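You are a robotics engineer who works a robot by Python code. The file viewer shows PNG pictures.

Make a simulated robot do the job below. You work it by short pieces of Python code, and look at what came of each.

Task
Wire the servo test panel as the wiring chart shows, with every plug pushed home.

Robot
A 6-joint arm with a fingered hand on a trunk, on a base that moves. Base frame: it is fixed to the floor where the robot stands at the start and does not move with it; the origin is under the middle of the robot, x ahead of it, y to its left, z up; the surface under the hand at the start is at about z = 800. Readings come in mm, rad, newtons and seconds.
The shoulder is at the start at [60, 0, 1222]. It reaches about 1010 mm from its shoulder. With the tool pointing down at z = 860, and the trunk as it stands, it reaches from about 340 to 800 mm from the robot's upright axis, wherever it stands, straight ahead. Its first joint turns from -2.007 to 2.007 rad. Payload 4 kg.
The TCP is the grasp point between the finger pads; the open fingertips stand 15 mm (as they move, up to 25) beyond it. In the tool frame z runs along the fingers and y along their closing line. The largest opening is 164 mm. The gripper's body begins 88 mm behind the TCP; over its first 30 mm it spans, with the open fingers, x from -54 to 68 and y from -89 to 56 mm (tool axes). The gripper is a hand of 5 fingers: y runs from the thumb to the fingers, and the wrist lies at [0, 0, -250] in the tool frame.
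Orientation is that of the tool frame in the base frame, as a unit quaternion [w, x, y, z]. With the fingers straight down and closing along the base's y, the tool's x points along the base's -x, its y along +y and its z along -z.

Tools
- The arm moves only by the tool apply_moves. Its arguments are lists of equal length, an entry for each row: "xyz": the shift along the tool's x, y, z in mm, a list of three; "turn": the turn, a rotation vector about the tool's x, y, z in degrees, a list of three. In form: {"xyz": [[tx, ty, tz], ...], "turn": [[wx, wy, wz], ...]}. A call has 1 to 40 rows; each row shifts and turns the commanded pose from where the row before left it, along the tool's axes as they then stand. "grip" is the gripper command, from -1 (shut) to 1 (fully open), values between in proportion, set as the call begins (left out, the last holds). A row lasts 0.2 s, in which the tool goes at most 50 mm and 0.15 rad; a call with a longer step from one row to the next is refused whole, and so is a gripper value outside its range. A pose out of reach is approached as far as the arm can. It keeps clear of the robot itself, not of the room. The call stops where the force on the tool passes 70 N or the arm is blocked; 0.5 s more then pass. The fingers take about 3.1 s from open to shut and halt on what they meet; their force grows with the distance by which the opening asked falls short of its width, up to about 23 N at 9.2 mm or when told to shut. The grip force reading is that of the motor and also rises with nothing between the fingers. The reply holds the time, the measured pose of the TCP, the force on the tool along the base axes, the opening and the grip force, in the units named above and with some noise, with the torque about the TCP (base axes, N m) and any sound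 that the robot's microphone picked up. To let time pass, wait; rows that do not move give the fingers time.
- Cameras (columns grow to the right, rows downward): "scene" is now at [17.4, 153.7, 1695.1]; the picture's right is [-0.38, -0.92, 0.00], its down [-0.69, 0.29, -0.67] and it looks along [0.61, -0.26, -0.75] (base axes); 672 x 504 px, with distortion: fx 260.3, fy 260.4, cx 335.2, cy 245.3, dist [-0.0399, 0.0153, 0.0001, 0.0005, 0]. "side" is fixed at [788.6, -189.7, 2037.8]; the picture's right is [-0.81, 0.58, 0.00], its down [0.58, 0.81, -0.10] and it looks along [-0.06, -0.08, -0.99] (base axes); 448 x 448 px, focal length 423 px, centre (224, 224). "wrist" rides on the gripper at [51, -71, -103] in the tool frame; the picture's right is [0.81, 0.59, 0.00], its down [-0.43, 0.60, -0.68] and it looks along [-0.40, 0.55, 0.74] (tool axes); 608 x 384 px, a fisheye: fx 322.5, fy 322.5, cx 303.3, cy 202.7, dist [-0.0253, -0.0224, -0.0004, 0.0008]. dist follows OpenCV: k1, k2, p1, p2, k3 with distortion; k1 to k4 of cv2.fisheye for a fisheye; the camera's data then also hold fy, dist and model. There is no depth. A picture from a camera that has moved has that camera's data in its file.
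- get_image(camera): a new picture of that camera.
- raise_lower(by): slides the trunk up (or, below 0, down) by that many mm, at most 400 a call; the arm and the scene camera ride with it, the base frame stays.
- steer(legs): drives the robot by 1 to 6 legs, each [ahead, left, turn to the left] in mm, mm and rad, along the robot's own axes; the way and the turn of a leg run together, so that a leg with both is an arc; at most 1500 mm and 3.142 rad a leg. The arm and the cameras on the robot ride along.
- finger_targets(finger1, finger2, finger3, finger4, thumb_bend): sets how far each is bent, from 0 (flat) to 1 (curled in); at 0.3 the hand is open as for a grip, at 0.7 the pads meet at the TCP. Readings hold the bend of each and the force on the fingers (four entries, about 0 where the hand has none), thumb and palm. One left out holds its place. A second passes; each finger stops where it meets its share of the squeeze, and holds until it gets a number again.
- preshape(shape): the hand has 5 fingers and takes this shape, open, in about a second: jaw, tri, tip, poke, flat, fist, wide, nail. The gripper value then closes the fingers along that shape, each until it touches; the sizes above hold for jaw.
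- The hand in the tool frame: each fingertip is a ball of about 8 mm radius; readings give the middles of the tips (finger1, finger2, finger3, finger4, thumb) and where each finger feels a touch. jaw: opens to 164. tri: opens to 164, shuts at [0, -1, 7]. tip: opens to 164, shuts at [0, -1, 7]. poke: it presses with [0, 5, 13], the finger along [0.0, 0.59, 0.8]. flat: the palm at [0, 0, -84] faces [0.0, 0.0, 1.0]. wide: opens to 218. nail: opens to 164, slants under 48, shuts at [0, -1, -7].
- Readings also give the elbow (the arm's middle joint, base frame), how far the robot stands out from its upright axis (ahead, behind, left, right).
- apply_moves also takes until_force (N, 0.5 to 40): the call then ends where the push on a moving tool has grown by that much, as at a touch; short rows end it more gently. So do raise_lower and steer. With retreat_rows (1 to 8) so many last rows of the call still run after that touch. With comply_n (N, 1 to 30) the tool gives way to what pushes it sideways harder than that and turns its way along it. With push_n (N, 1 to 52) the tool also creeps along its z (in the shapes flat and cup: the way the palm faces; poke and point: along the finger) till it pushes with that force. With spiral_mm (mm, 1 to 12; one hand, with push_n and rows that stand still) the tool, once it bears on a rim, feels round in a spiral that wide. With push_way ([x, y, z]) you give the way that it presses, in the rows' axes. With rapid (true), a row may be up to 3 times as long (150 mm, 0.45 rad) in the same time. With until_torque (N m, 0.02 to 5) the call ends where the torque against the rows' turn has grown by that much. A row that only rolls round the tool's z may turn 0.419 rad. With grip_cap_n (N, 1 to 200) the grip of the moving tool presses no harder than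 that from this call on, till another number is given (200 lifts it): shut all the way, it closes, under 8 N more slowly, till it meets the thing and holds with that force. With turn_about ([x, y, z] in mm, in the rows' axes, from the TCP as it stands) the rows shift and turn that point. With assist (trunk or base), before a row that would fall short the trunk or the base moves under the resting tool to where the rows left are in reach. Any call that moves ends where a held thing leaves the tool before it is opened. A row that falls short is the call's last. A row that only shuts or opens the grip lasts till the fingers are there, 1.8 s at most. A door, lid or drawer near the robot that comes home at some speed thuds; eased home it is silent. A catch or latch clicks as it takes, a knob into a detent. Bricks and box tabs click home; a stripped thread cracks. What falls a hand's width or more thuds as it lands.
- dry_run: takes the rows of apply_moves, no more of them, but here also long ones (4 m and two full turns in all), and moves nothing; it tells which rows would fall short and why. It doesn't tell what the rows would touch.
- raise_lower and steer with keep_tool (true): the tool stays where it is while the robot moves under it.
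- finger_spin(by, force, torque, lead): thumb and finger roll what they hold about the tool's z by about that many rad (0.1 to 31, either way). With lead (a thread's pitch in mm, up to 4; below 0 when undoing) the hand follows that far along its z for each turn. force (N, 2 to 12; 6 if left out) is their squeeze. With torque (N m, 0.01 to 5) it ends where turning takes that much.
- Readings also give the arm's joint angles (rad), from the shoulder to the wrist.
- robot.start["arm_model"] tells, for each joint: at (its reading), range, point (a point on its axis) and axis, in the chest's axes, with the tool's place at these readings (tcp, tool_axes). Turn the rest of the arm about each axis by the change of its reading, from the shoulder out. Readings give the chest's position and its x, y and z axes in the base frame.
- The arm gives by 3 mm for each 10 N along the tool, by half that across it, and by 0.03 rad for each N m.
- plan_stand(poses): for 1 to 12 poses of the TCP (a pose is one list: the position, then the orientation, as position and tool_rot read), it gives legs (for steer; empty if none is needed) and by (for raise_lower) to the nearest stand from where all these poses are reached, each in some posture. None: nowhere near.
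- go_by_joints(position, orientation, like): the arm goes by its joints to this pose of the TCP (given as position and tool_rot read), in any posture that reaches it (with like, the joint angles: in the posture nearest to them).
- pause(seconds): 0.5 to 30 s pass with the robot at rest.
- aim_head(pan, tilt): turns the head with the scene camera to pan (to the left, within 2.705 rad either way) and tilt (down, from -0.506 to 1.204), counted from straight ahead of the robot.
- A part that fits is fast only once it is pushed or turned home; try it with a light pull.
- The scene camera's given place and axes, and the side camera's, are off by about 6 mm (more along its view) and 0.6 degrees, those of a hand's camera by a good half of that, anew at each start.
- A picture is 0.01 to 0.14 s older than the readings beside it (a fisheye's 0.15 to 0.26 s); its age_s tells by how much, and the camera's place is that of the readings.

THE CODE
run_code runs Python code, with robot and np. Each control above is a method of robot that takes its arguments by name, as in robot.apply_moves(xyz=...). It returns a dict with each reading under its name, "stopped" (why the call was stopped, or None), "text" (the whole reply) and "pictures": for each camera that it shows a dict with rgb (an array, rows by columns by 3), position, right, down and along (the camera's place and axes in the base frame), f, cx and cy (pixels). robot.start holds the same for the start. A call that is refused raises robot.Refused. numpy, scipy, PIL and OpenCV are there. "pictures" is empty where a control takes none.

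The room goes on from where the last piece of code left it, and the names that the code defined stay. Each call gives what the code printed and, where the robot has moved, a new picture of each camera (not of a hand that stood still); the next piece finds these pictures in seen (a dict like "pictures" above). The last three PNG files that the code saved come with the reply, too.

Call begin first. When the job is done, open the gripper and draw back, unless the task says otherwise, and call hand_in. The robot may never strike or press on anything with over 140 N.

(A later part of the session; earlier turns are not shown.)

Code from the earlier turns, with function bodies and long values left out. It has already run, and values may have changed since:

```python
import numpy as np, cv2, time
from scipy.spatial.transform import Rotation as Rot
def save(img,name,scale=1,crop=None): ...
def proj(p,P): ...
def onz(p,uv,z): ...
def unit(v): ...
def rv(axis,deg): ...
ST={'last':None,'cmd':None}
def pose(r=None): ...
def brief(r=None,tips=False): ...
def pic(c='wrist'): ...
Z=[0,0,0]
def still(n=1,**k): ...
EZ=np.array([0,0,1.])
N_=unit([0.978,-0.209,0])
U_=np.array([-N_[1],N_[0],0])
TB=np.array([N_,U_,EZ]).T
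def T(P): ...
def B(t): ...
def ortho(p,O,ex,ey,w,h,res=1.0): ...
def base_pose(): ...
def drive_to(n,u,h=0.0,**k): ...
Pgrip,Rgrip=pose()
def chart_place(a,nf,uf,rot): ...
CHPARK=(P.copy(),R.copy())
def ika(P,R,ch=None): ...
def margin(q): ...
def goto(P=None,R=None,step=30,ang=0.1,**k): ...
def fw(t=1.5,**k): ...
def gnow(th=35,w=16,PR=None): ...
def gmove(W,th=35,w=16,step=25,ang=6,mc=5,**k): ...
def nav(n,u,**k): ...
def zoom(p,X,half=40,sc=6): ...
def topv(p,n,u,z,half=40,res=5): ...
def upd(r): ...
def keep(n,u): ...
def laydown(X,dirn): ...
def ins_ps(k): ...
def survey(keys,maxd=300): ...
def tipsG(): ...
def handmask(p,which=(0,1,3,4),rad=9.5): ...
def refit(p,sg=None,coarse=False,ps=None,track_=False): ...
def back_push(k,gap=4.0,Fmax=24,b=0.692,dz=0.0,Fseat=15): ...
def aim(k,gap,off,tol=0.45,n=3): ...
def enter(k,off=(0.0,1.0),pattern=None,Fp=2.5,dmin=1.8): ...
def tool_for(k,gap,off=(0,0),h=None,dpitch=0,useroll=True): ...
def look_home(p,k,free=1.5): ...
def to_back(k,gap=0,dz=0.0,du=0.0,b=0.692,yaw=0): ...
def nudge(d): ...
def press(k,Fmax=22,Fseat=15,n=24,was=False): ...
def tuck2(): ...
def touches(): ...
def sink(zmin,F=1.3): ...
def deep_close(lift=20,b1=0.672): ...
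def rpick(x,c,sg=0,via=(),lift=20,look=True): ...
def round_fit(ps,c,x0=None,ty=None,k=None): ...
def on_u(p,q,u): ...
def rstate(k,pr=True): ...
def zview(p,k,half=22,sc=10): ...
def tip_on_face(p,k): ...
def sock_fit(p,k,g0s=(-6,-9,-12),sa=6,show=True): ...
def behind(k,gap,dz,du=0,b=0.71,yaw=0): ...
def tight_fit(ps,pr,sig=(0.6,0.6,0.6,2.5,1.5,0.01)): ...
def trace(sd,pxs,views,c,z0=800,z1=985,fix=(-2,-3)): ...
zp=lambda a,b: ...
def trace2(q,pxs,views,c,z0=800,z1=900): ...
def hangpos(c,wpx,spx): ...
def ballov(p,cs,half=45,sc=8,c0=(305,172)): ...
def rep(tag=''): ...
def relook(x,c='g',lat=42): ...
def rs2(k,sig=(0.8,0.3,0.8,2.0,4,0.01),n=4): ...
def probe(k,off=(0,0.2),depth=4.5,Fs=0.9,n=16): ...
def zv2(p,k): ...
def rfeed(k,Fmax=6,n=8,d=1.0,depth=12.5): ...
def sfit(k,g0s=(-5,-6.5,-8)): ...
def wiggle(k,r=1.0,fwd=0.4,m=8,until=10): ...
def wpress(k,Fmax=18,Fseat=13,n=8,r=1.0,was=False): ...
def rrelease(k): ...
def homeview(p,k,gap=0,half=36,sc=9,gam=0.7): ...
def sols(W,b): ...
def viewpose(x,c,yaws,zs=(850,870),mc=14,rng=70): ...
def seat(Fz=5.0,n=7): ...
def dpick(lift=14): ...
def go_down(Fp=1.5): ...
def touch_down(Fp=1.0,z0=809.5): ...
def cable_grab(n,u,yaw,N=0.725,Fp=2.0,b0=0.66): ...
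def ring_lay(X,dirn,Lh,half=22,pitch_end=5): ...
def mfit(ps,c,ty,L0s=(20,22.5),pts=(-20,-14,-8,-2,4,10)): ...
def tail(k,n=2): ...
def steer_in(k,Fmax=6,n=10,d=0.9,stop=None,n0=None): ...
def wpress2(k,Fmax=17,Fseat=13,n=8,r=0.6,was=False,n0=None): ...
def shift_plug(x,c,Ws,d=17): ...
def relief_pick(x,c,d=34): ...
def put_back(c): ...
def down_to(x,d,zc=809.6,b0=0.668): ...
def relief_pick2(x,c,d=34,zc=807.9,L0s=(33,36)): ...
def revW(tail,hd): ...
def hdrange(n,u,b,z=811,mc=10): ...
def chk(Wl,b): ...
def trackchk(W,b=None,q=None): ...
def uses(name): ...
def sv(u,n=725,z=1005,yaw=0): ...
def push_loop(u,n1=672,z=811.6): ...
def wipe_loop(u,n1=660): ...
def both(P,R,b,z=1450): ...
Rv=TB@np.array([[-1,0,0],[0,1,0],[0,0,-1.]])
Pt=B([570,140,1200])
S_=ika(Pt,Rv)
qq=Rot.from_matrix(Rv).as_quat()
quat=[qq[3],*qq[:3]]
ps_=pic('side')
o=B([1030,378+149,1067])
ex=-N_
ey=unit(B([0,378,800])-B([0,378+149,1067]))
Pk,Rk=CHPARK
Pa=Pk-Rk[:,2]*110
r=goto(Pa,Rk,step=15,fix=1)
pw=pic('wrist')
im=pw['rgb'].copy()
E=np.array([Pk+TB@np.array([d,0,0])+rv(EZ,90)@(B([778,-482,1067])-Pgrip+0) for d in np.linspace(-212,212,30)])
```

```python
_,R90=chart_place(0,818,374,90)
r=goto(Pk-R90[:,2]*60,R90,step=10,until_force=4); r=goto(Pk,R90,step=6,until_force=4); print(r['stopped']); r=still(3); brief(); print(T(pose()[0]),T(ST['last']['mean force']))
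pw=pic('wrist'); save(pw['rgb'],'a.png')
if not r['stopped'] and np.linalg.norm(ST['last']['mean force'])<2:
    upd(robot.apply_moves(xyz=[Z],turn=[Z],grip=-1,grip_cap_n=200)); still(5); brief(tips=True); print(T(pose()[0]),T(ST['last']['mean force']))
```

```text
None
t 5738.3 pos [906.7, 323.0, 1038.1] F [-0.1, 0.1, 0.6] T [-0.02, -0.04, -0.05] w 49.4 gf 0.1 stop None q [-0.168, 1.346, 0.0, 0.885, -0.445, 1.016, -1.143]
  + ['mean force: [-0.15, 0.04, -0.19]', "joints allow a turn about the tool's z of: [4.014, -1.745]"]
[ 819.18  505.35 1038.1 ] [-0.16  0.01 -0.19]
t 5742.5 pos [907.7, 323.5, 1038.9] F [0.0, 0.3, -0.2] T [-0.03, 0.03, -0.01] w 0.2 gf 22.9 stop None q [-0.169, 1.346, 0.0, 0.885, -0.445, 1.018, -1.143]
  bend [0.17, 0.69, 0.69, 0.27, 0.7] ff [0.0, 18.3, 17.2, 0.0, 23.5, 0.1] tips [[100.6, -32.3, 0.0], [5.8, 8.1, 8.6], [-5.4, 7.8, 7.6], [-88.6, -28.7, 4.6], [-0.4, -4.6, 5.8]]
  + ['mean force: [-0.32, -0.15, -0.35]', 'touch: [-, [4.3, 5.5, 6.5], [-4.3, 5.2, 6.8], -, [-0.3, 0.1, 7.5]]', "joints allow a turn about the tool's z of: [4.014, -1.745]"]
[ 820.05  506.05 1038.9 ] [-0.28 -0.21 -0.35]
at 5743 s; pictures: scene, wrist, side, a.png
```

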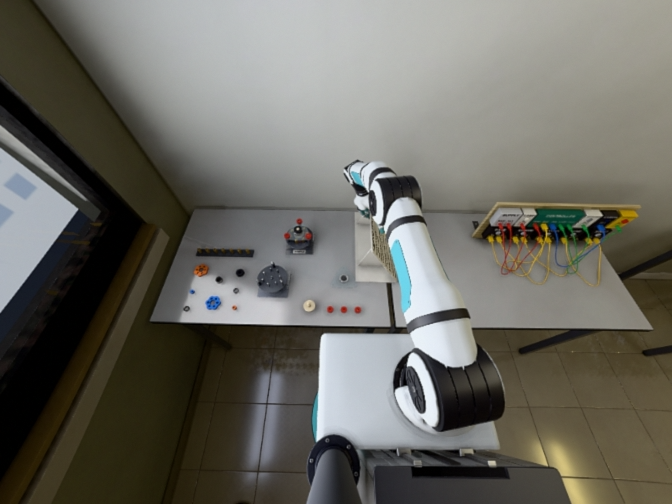

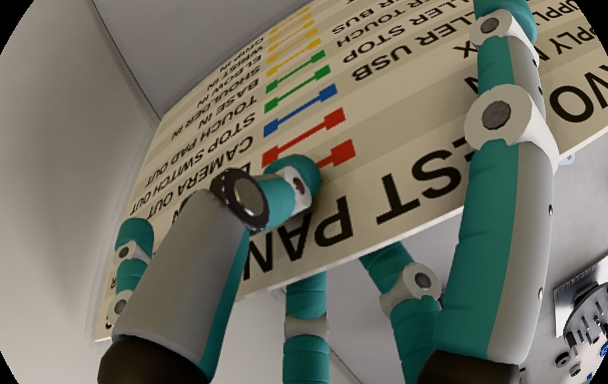

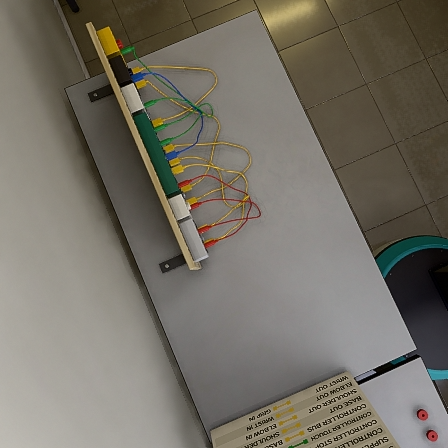

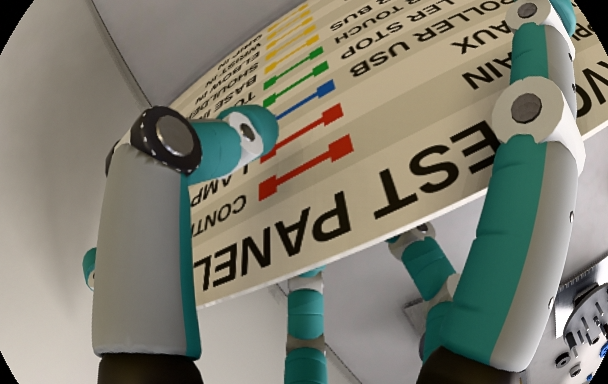

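```python
Pg2,Rg2=pose(); Pf2=B([820,377,800])
def tilt2(a): Rr=rv(N_,a); return Pf2+Rr@(Pg2-Pf2),Rr@Rg2
print(T(tilt2(15)[0]))
assert T(tilt2(15)[0])[1]<470 and T(tilt2(15)[0])[2]>1050
for a in (2,4,7,11,15):
    P,R=tilt2(a); r=goto(P,R,step=4,until_force=7); r2=still(3); print(a,T(pose()[0]),T(r2['mean force']),r['stopped'],r2['finger forces'])
    if r['stopped']: break
if not r['stopped']:
    P,R=pose(); r=goto(P+B([-3,-12,30]),R,step=5,until_force=7); still(5); brief(); print(T(pose()[0]))
```

```text
[ 820.05  439.82 1064.16]
2 [ 820.01  499.09 1044.4 ] [-0.09 -0.11 -2.05] None [0.1, 19.2, 17.4, 0.0, 23.0, 0.1]
4 [ 819.85  488.83 1046.9 ] [ 0.12  0.17 -1.4 ] None [0.0, 19.3, 17.8, 0.0, 23.3, 0.0]
7 [ 821.29  476.35 1053.7 ] [ 0.05  0.79 -0.99] None [0.0, 19.4, 18.1, 0.0, 23.3, 0.1]
11 [ 820.37  458.16 1059.  ] [-0.4   0.47 -1.02] None [0.0, 19.6, 18.4, 0.0, 23.8, 0.0]
15 [ 821.22  439.83 1064.2 ] [ 0.15  0.   -0.95] None [0.1, 19.7, 18.3, 0.0, 23.8, 0.0]
t 5755.7 pos [889.7, 247.3, 1092.5] F [0.8, 0.1, -2.4] T [0.01, 0.03, -0.03] w 0.2 gf 22.7 stop None q [0.035, 1.162, 0.0, 1.051, -0.143, 0.927, -1.517]
  + ['mean force: [0.11, 0.1, -2.49]', 'touch: [-, [2.4, 5.1, 6.5], [-3.0, 5.1, 7.0], -, [-0.2, 0.3, 7.2]]', "joints allow a turn about the tool's z of: [4.538, -1.396]"]
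[ 818.37  427.77 1092.5 ]
at 5756 s; pictures: scene, wrist, side
```

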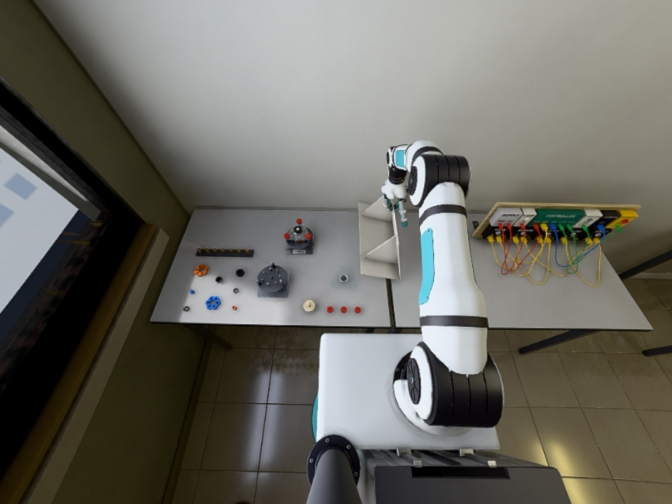

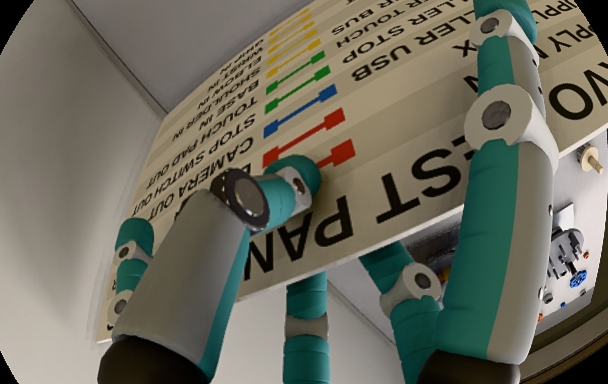

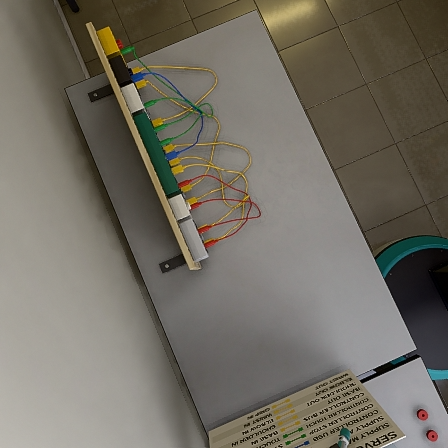

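```python
P,R=pose(); Rend=rv(EZ,-90)@R
print(both(B([620,240,1125]),R,base_pose()[0]),both(B([560,220,1125]),Rend,base_pose()[0]))
r=goto(B([780,390,1125]),R,step=8,until_force=6); print(r['stopped']); r=goto(B([620,240,1125]),R,step=8); still(3); brief()
r=goto(B([560,220,1125]),Rend,step=5,ang=0.035); still(8); brief(); print(T(pose()[0]))
```

```text
[(0.78, [0.41, 0.75, 1.78, -0.2, 0.57, -1.81]), (-0.08, [0.41, 0.75, 1.78, 2.94, -0.57, 1.33])] [(0.71, [0.52, 0.74, 1.8, -0.09, 0.7, -0.44]), (-0.19, [0.52, 0.74, 1.8, 3.05, -0.7, 2.7])]
None
t 5766.8 pos [656.5, 106.2, 1123.7] F [1.1, -0.5, -2.2] T [-0.01, 0.03, 0.01] w 0.2 gf 23.1 stop None q [0.407, 0.744, 0.0, 1.785, -0.194, 0.572, -1.813]
  + ['mean force: [-0.06, 0.12, -2.45]', 'touch: [-, [2.4, 4.2, 7.7], [-2.9, 4.3, 6.7], -, [-0.3, -0.3, 6.4]]', "joints allow a turn about the tool's z of: [4.712, -1.222]"]
t 5778.9 pos [595.4, 99.1, 1124.0] F [0.7, -0.8, -2.0] T [0.03, -0.01, 0.03] w 0.2 gf 23.3 stop None q [0.51, 0.735, 0.0, 1.806, -0.096, 0.702, -0.431]
  + ['mean force: [0.02, -0.05, -2.81]', 'touch: [-, [2.7, 4.6, 7.2], [-2.9, 5.3, 7.1], -, [0.2, -0.7, 7.7]]', "joints allow a turn about the tool's z of: [3.316, -2.443]"]
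[ 561.54  221.34 1124.  ]
at 5779 s; pictures: scene, wrist, side
```

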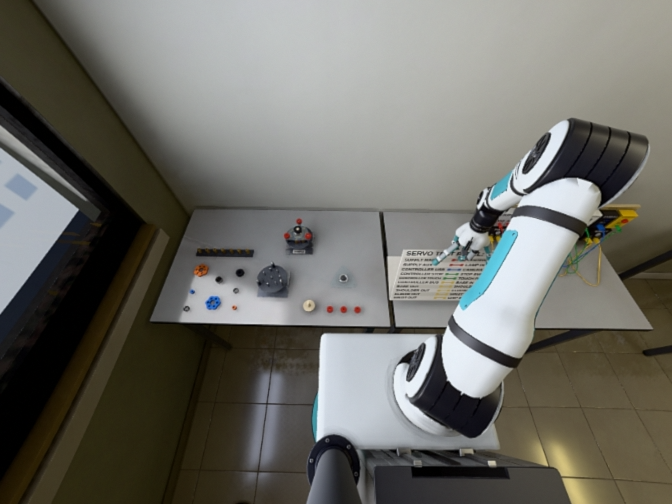

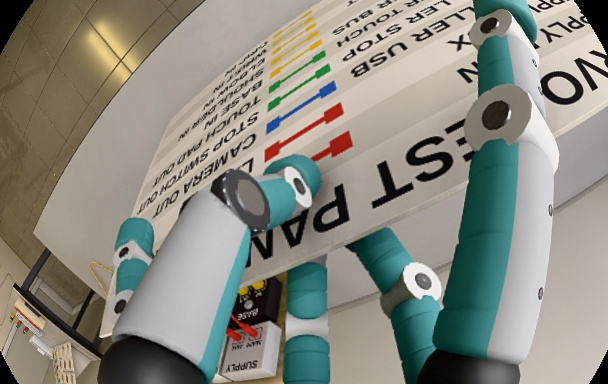

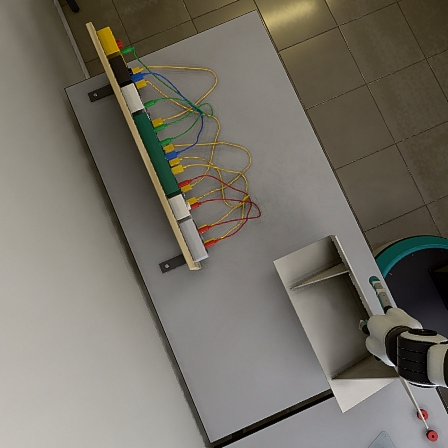

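```python
ps_=pic('side'); save(zoom(ps_,(345,325),100,5),'b.png')
for px in [(274,260.5),(343,412)]: print(T(onz(ps_,px,912)[0]))
print('top',T(onz(ps_,(333,236),1152)[0]))
P,R=pose(); r=drive_to(10,300,keep_tool=True); r=goto(B([470,200,1118]),R,step=6); still(3); brief(); print(T(pose()[0]),base_pose())
ps_=pic('side'); save(topv(ps_,560,100,900,half=330,res=1.4),'a.png')
```

```text
[682.52  16.74 912.  ]
[679.25 439.5  912.  ]
top [ 575.38   11.51 1152.  ]
base (array([ 10.23, 303.34]), np.float64(-2.1382206226022715e-05)) None
t 5788.7 pos [501.8, 96.2, 1117.9] F [-0.1, 0.6, -2.4] T [0.0, 0.0, -0.01] w 0.2 gf 22.6 stop None q [0.232, 0.613, 0.0, 2.089, -0.063, 0.552, -0.175]
  + ['mean force: [0.39, 0.04, -2.45]', 'touch: [-, [3.2, 5.4, 7.1], [-2.9, 5.2, 6.4], -, [-0.3, -0.4, 6.3]]', "joints allow a turn about the tool's z of: [3.142, -2.793]"]
[ 470.62  198.94 1117.9 ] (array([ 10.11, 302.49]), np.float64(-2.1207126351674432e-05))
at 5789 s; pictures: scene, wrist, side, b.png, a.png
```

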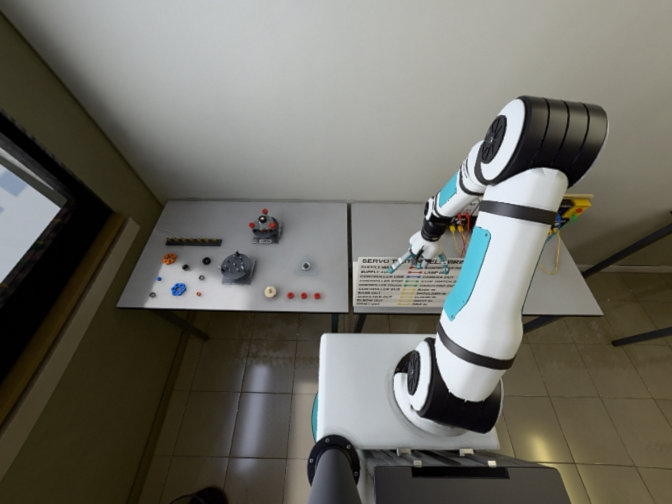

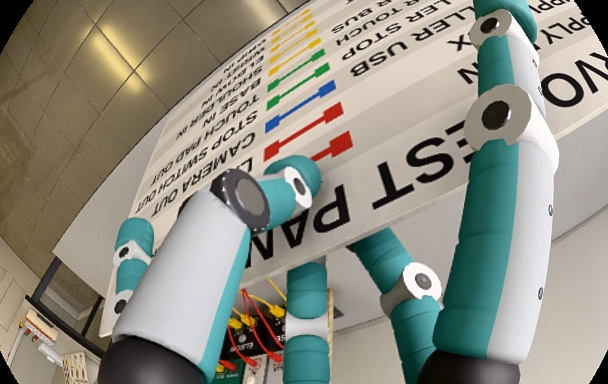

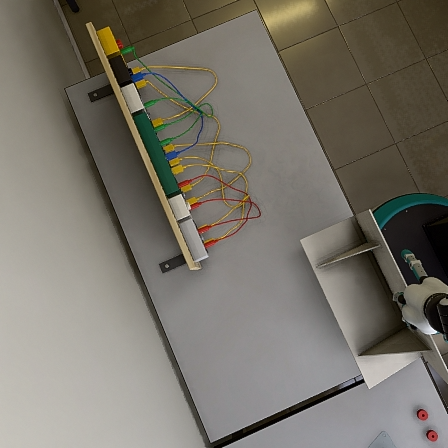

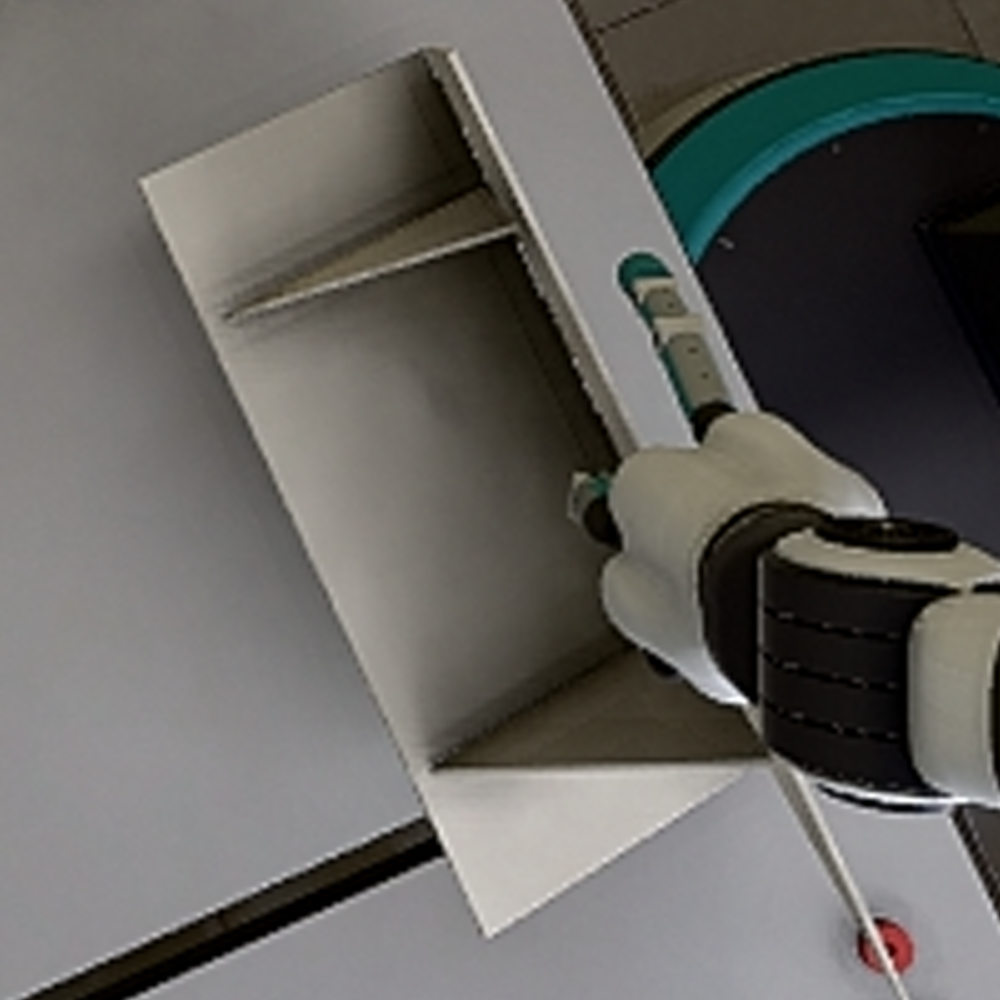

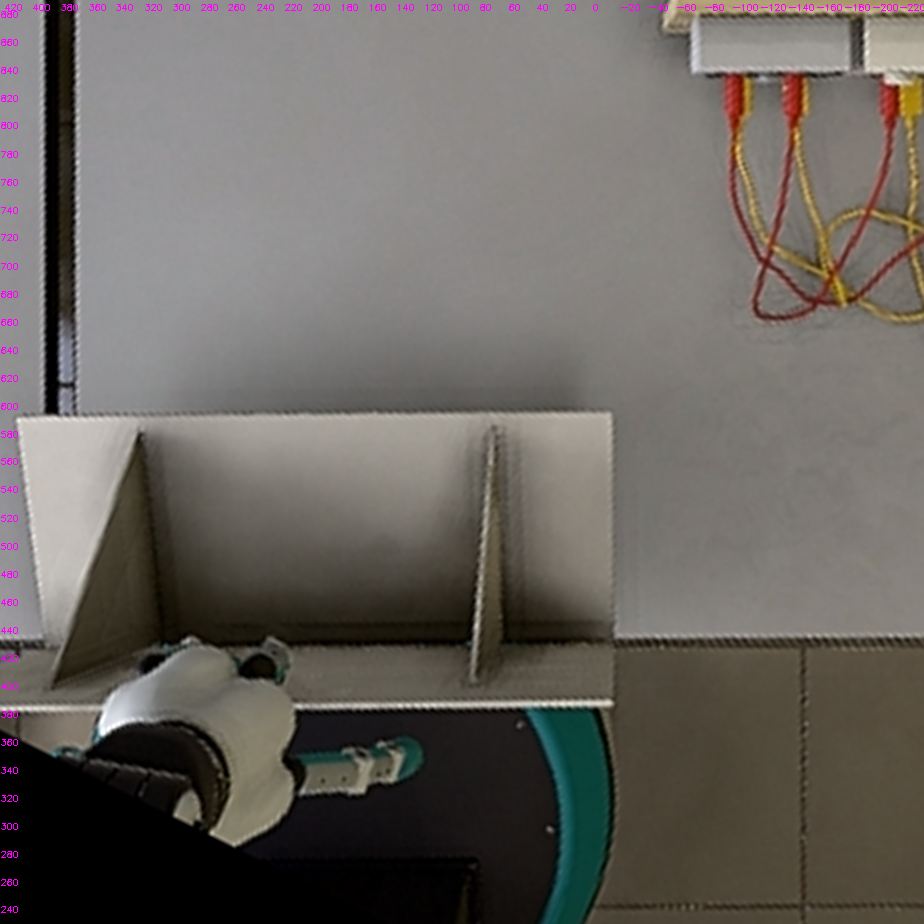

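```python
P,R=pose(); r=goto(B([510,200,1118]),R,step=6); r=drive_to(10,-380); still(6); brief(); print(T(pose()[0]))
ps_=pic('side'); save(topv(ps_,600,-450,904,half=300,res=1.5),'a.png')
```

```text
base (array([  17.18, -371.82]), np.float64(0.019159795704533716)) None
t 5796.8 pos [409.4, -563.7, 1117.6] F [-0.4, -0.4, -2.8] T [-0.01, 0.01, -0.01] w 0.2 gf 23.4 stop None q [0.211, 0.672, 0.0, 1.962, -0.052, 0.621, -0.164]
  + ['mean force: [0.05, -0.03, -2.79]', 'touch: [-, [2.6, 4.4, 6.4], [-2.6, 4.6, 6.4], -, [-0.1, -0.3, 7.6]]', "joints allow a turn about the tool's z of: [3.142, -2.793]"]
[ 518.16 -465.7  1117.6 ]
at 5797 s; pictures: scene, wrist, side, a.png
```

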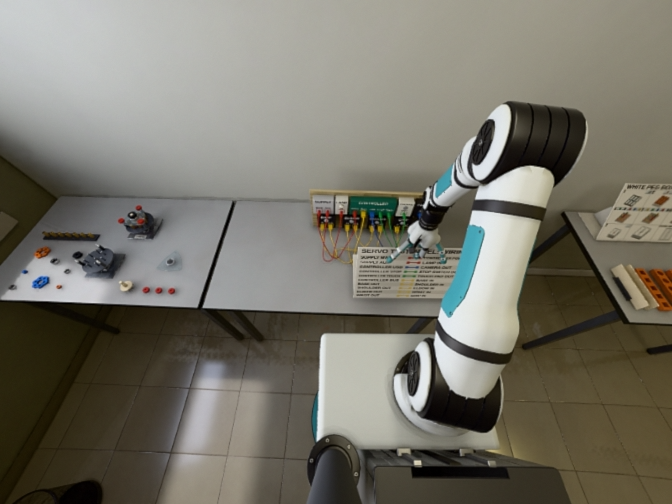

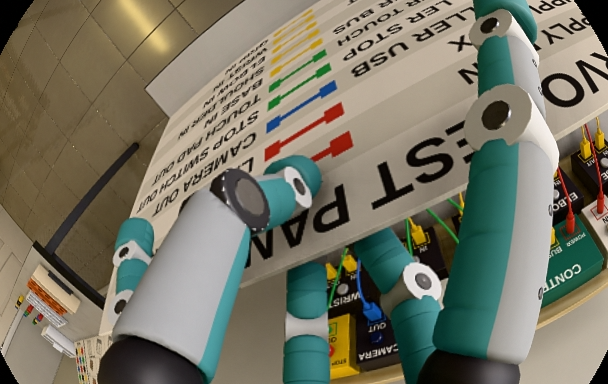

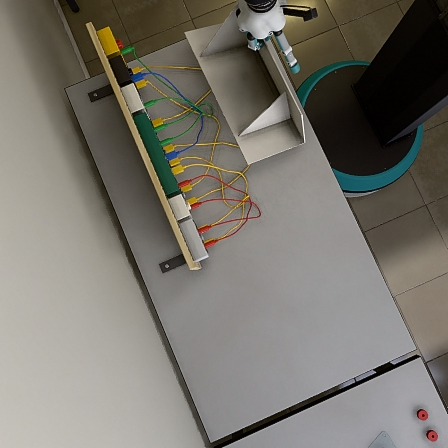

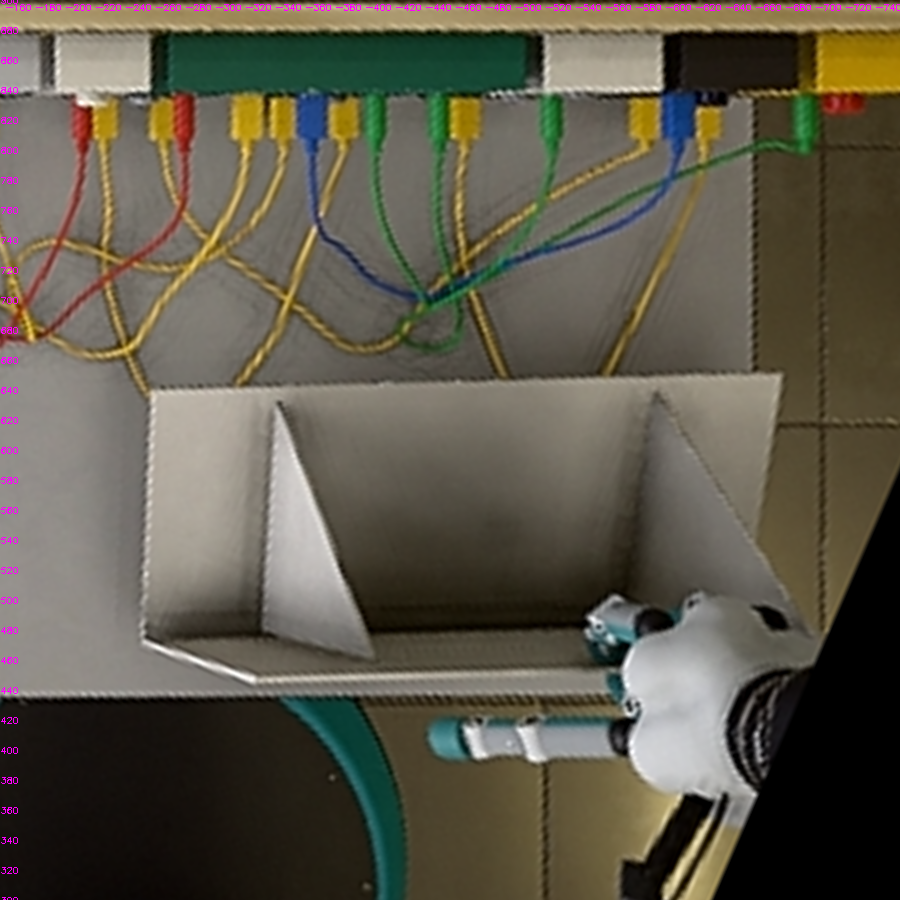

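```python
P,R=pose(); R=rv(EZ,-1.7)@R; r=goto(B([461,-484,1090]),R,step=5,fix=1); still(6); print(T(pose()[0]),T(ST['last']['mean force']))
ps_=pic('side'); save(topv(ps_,580,-470,876,half=260,res=1.7),'a.png')
print(both(*chart_place(0,396,-484,0),base_pose()[0]))
```

```text
[ 462.78 -485.51 1090.4 ] [ 0.1  -0.14 -2.89]
[(0.51, [0.21, 1.02, 1.6, -0.1, 0.9, -0.13]), (-0.18, [0.21, 1.02, 1.6, 3.05, -0.9, 3.01])]
at 5802 s; pictures: scene, wrist, side, a.png
```

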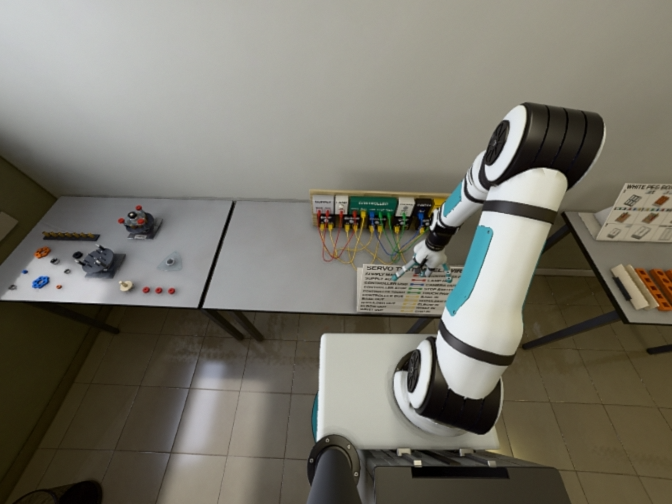

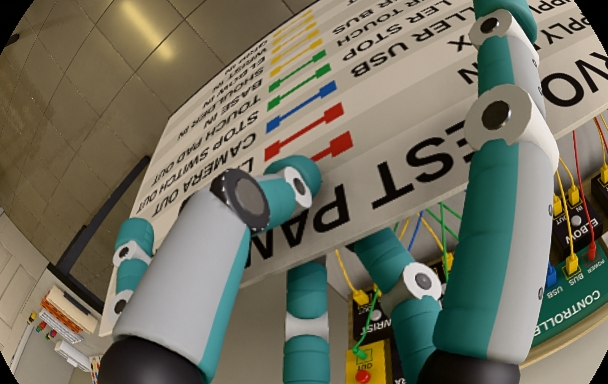

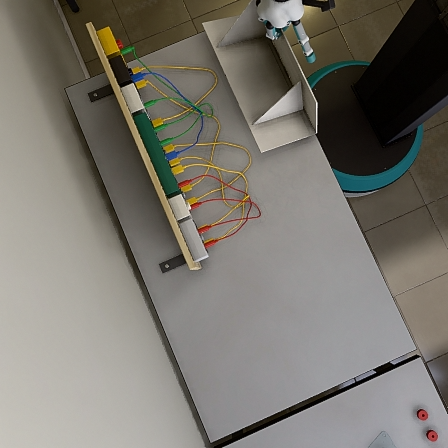

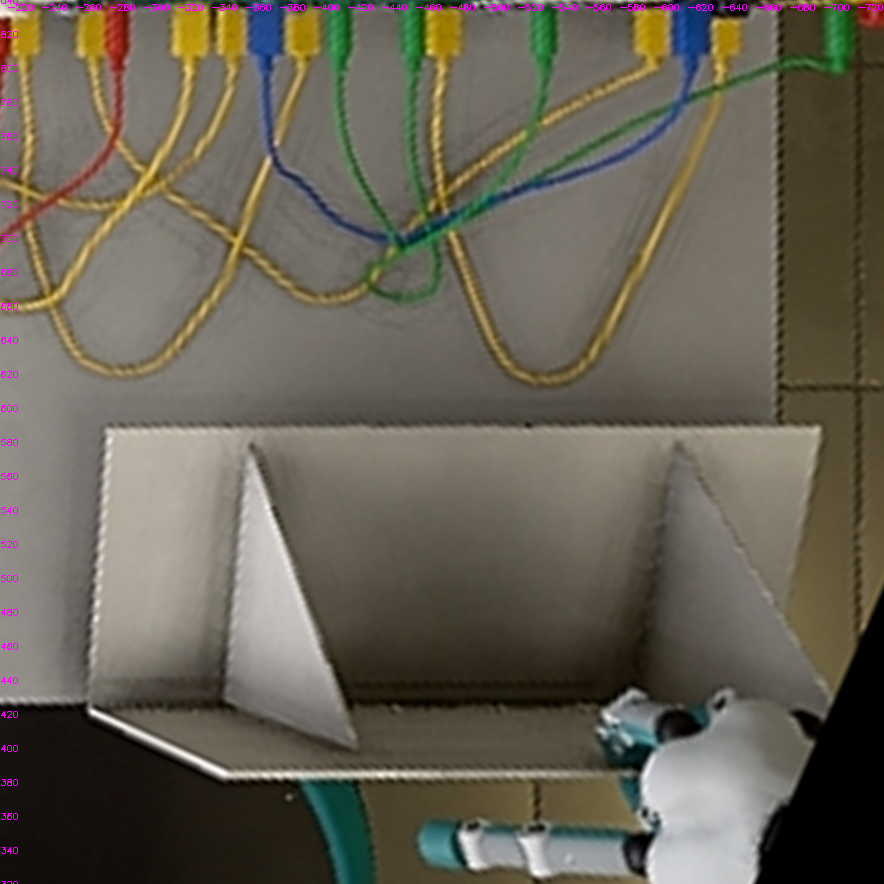

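```python
P,R=pose(); P=B([460,-484,1070]); goto(P,R,step=4,until_force=4)
for i in range(14):
    r=still(4); F=T(r['mean force']); print(T(pose()[0]).round(1),F.round(1))
    if F[2]>-1.6: break
    P=P-[0,0,1.0]; goto(P,R,step=1)
Pg3,Rg3=pose(); Pf3=B([399,-484,800])
def tilt3(a): Rr=rv(U_,a); return Pf3+Rr@(Pg3-Pf3),Rr@Rg3
print(T(tilt3(15)[0]))
```

```text
[ 459.7 -484.3 1073.3] [-0.   0.  -2.4]
[ 461.1 -484.6 1070.4] [ 1.5 -0.8  4.5]
[ 528.93 -484.65 1045.12]
at 5808 s; pictures: scene, wrist, side
```

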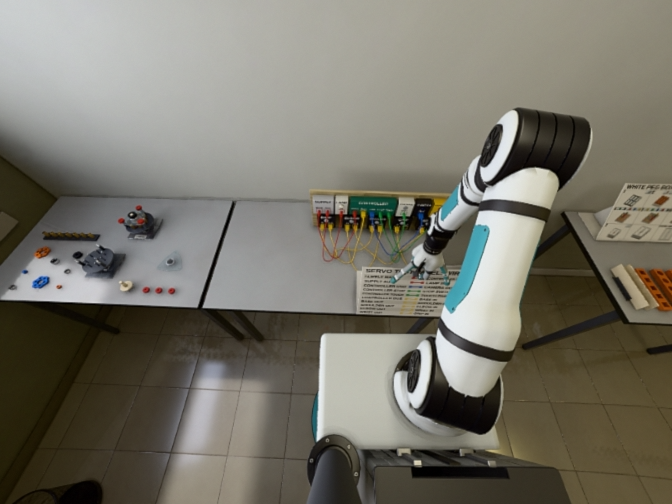

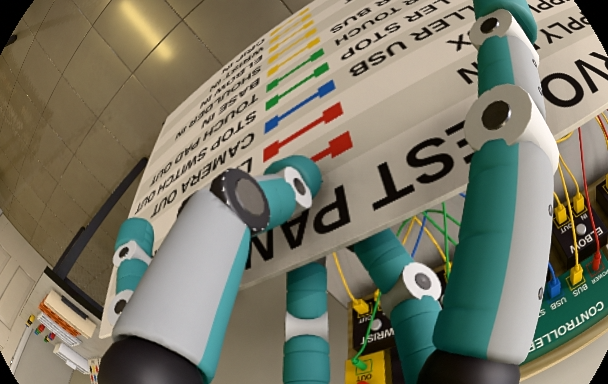

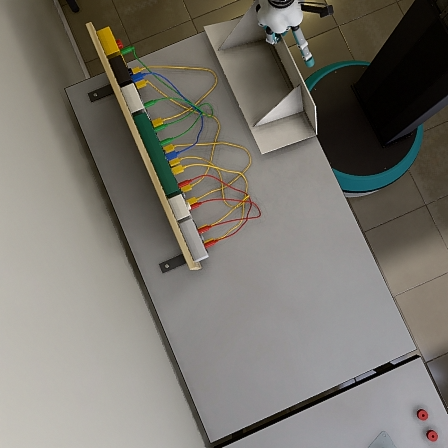

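```python
def ftq(n=5):
    Tq=[]
    for i in range(n): r=upd(robot.pause(seconds=0.5)); Tq.append(T(r['torque']))
    print(T(pose()[0]).round(1),'F',T(r['mean force']).round(1),'Tq',np.mean(Tq,0).round(3)); return T(r['mean force']),np.mean(Tq,0)
print([k_ for k_ in ST['last'].keys()])
ftq(); print((TB.T@pose()[1]).round(3))
ps_=pic('side'); save(topv(ps_,520,-470,850,half=240,res=1.8),'a.png'); save(zoom(pic('scene'),(400,290),60,7),'b.png')
```

```text
['stopped', 'text', 'time', 'position', 'tool_rot', 'ft_force', 'mean force', 'wrist_torque', 'width', 'grip_force', 'shape', 'bend', 'finger forces', 'fingertips', 'touch', 'joint angles', 'elbow', "joints allow a turn about the tool's z of", 'trunk travel left (down, up)', 'robot x, y, heading', 'stands out', 'chest position', 'chest axes', 'head pan, tilt', 'pictures']
Traceback (most recent call last):
  File "code418", line 6, in <module>
    ftq(); print((TB.T@pose()[1]).round(3))
    ~~~^^
  File "code418", line 3, in ftq
    for i in range(n): r=upd(robot.pause(seconds=0.5)); Tq.append(T(r['torque']))
                                                                    ~^^^^^^^^^^
KeyError: 'torque'
at 5808 s; pictures: scene, wrist, side
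```

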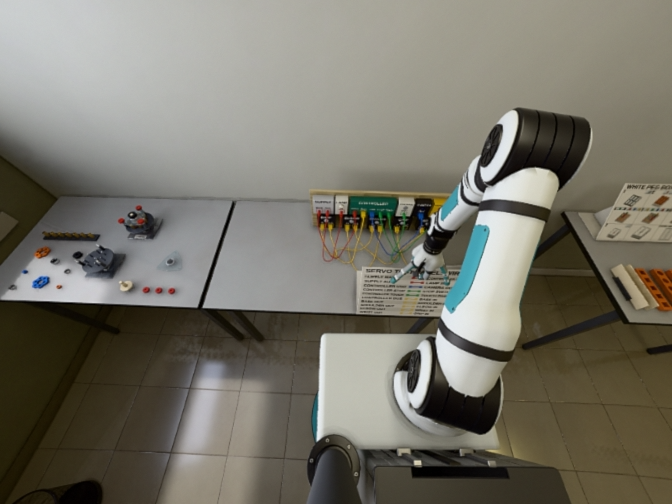

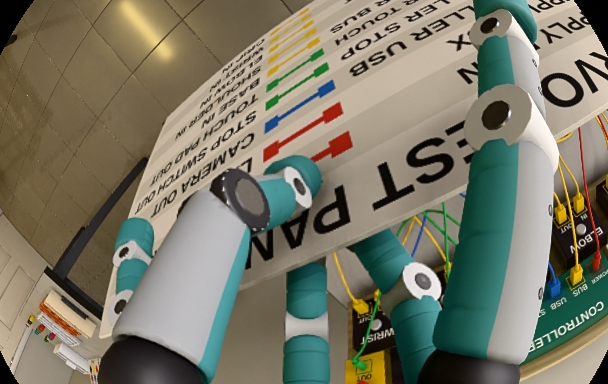

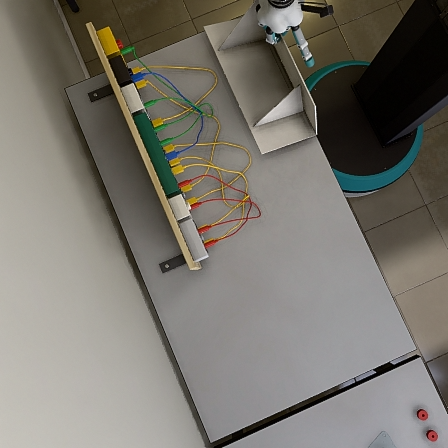

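```python
def ftq(n=5):
    Tq=[]
    for i in range(n): r=upd(robot.pause(seconds=0.5)); Tq.append(T(r['wrist_torque']))
    print(T(pose()[0]).round(1),'F',T(r['mean force']).round(1),'Tq',np.mean(Tq,0).round(3)); return T(r['mean force']),np.mean(Tq,0)
ftq(); print((TB.T@pose()[1]).round(3), ST['last']['touch'])
ps_=pic('side'); save(topv(ps_,520,-470,850,half=240,res=1.8),'a.png'); save(zoom(pic('scene'),(400,290),60,7),'b.png')
```

```text
[ 461.1 -484.7 1070.4] F [ 1.7 -1.1  4.3] Tq [-0. -0.  0.]
[[ 0.01  0.99 -0.12]
 [ 1.   -0.01 -0.01]
 [-0.01 -0.12 -0.99]] [None, [2.5, 5.1, 7.1], [-4.4, 4.5, 7.9], None, [-0.2, 0.0, 7.3]]
at 5811 s; pictures: scene, wrist, side, a.png, b.png
```

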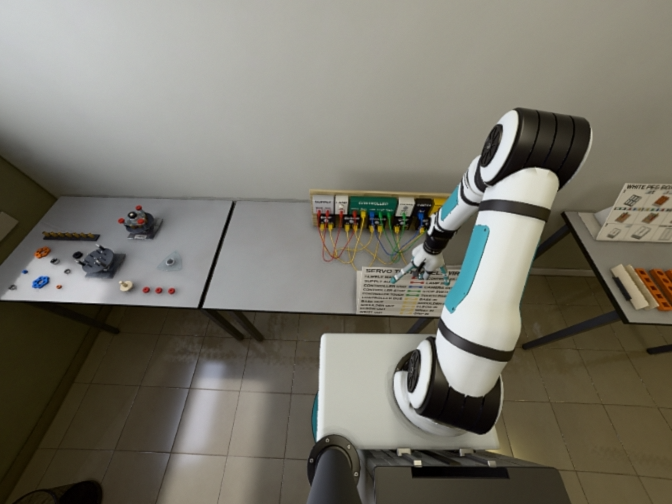

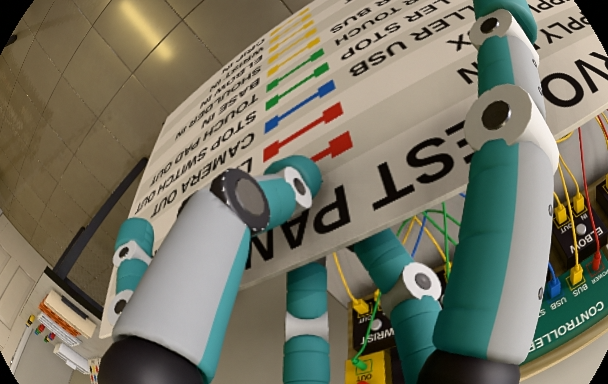

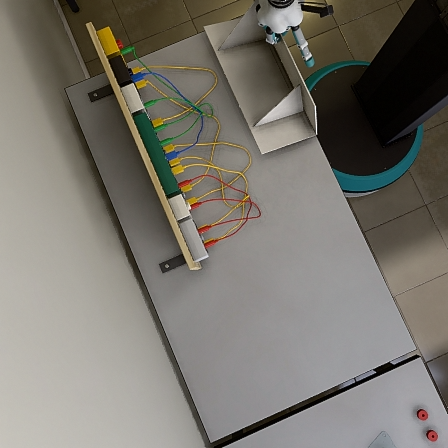

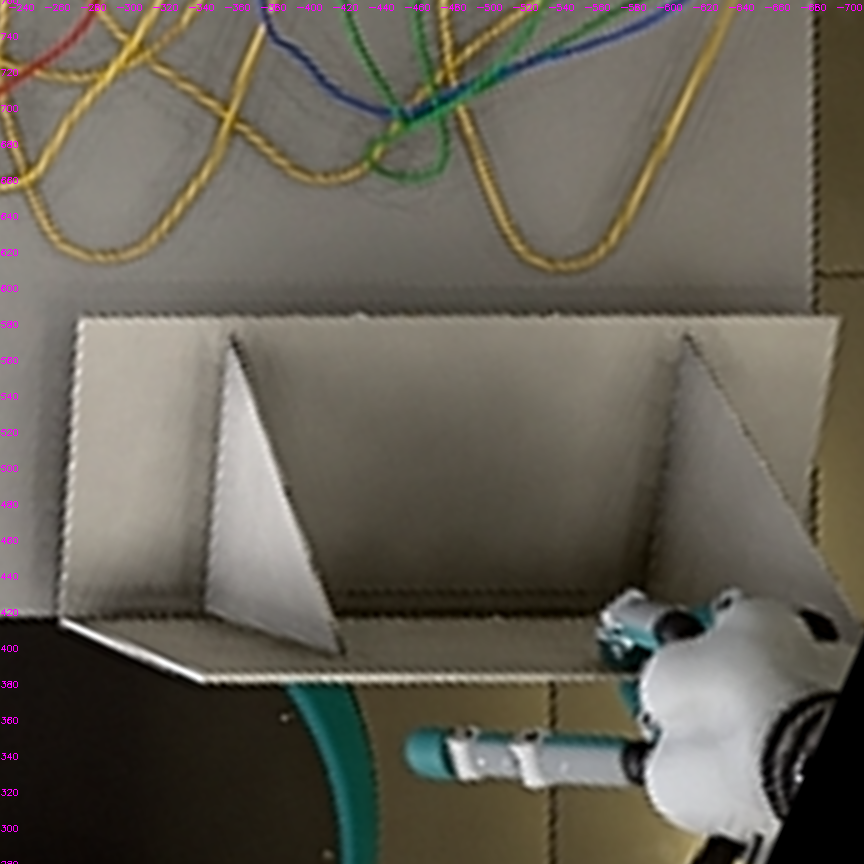

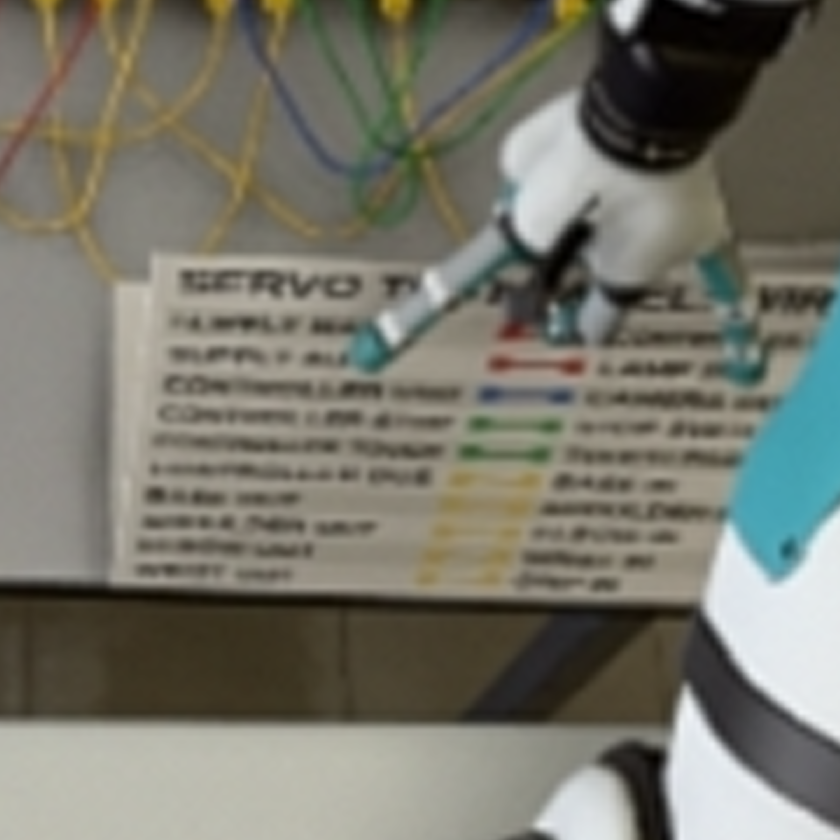

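```python
Pg3=Pg3+[0,0,1.6]; dz=0
for a in (1,3,5,7,9,11,12.5,13.5,14.3,15,15.6):
    P,R=tilt3(a); r=goto(P+[0,0,dz],R,step=2,until_force=7); st=r['stopped']; r=still(4); F=T(r['mean force']); print(a,T(pose()[0]).round(1),F.round(1),st)
    if st: break
    if a>=12.5 and F[2]>0.3 and F[0]<0.2: print('flat'); break
    if F[2]>1.0: dz+=0.6
    elif F[2]<-2.1: dz-=0.7
ps_=pic('side'); save(topv(ps_,520,-470,803,half=240,res=1.8),'a.png')
```

```text
1 [ 464.7 -483.4 1069.3] [ 1.  -0.6  1.3] None
3 [ 475.4 -485.3 1067.4] [ 0.2 -0.5 -1.6] None
5 [ 484.8 -484.1 1066.1] [-0.1  0.1 -1.9] None
7 [ 494.  -485.9 1062.3] [ 0.8 -0.2 -0.1] None
9 [ 502.8 -484.4 1057.4] [ 0.1 -0.1 -2. ] None
11 [ 510.1 -486.4 1056.5] [-0.1 -0.2 -2. ] None
12.5 [ 520.3 -483.1 1053.1] [-0.3  0.1 -2.2] None
13.5 [ 522.2 -486.5 1049.9] [ 0.8 -0.2 -0.5] None
14.3 [ 526.6 -485.7 1046.4] [-0.1 -0.3 -1.8] None
15 [ 530.8 -485.1 1045.9] [ 0.   0.4 -1.6] None
15.6 [ 532.9 -485.4 1045.4] [-0.3 -0.4 -1.8] None
at 5839 s; pictures: scene, wrist, side, a.png
```

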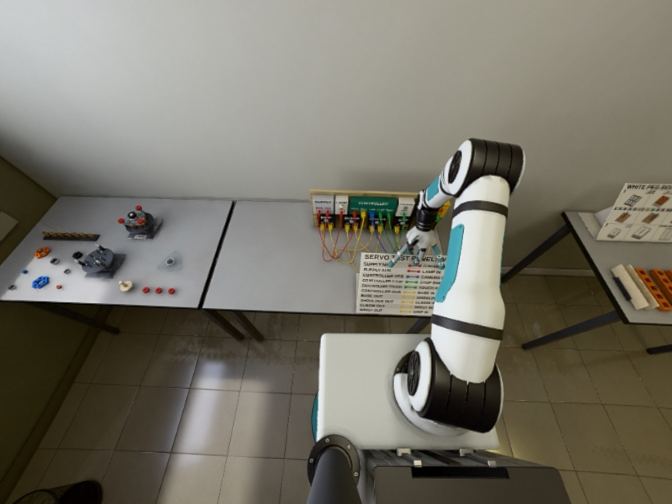

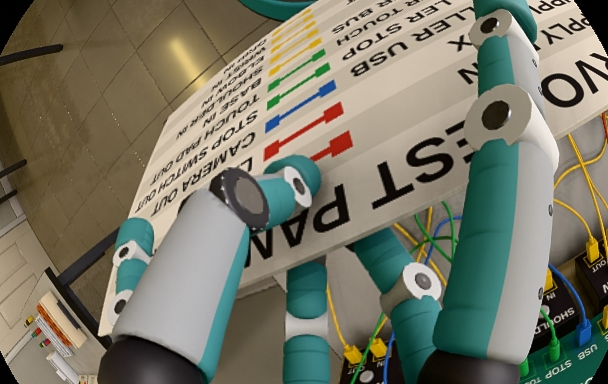

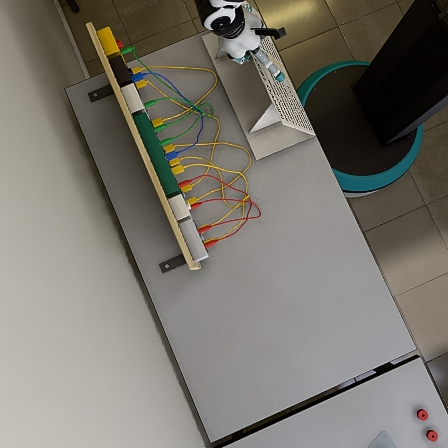

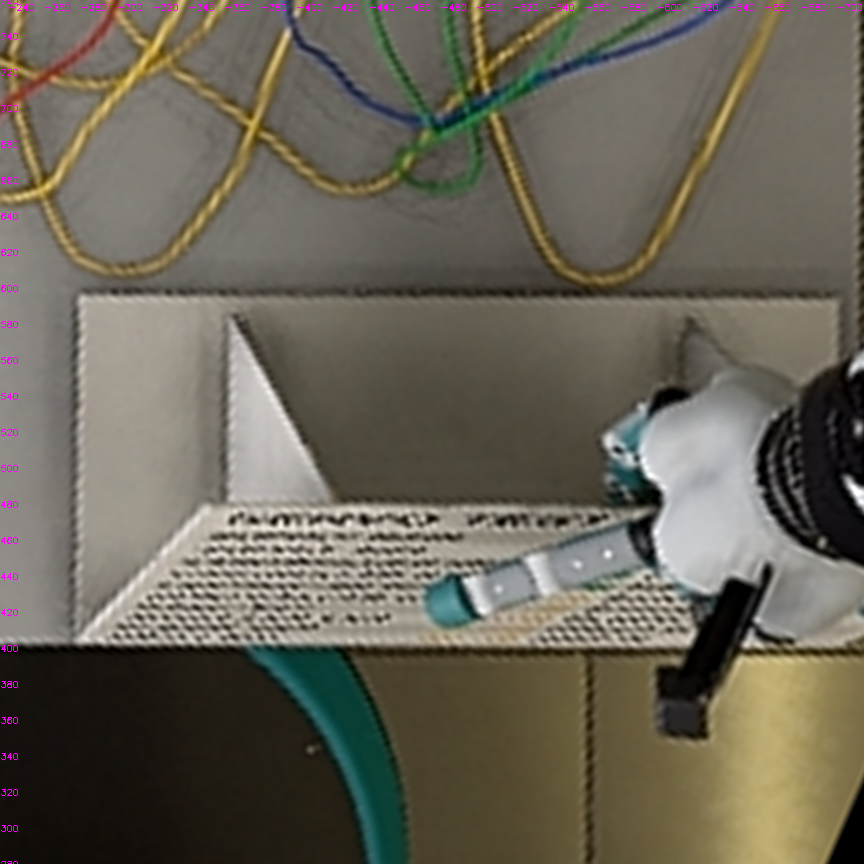

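```python
P,R=pose()
for i in range(8):
    P=P+B([0.4,0,-0.8]); goto(P,R,step=1); r=still(4); F=T(r['mean force']); print(T(pose()[0]).round(1),F.round(1))
    if F[2]>0.3: break
ftq(3)
```

```text
[ 533.4 -485.2 1044.5] [0.9 0.1 0.3]
[ 534.5 -487.8 1043.6] [ 0.4  0.2 -0.7]
[ 532.5 -486.3 1043.2] [ 1.1 -1.   2.4]
[ 532.5 -486.3 1043.2] F [ 1.1 -0.9  2.4] Tq [0.01 0.01 0.01]
at 5848 s; pictures: scene, wrist, side
```

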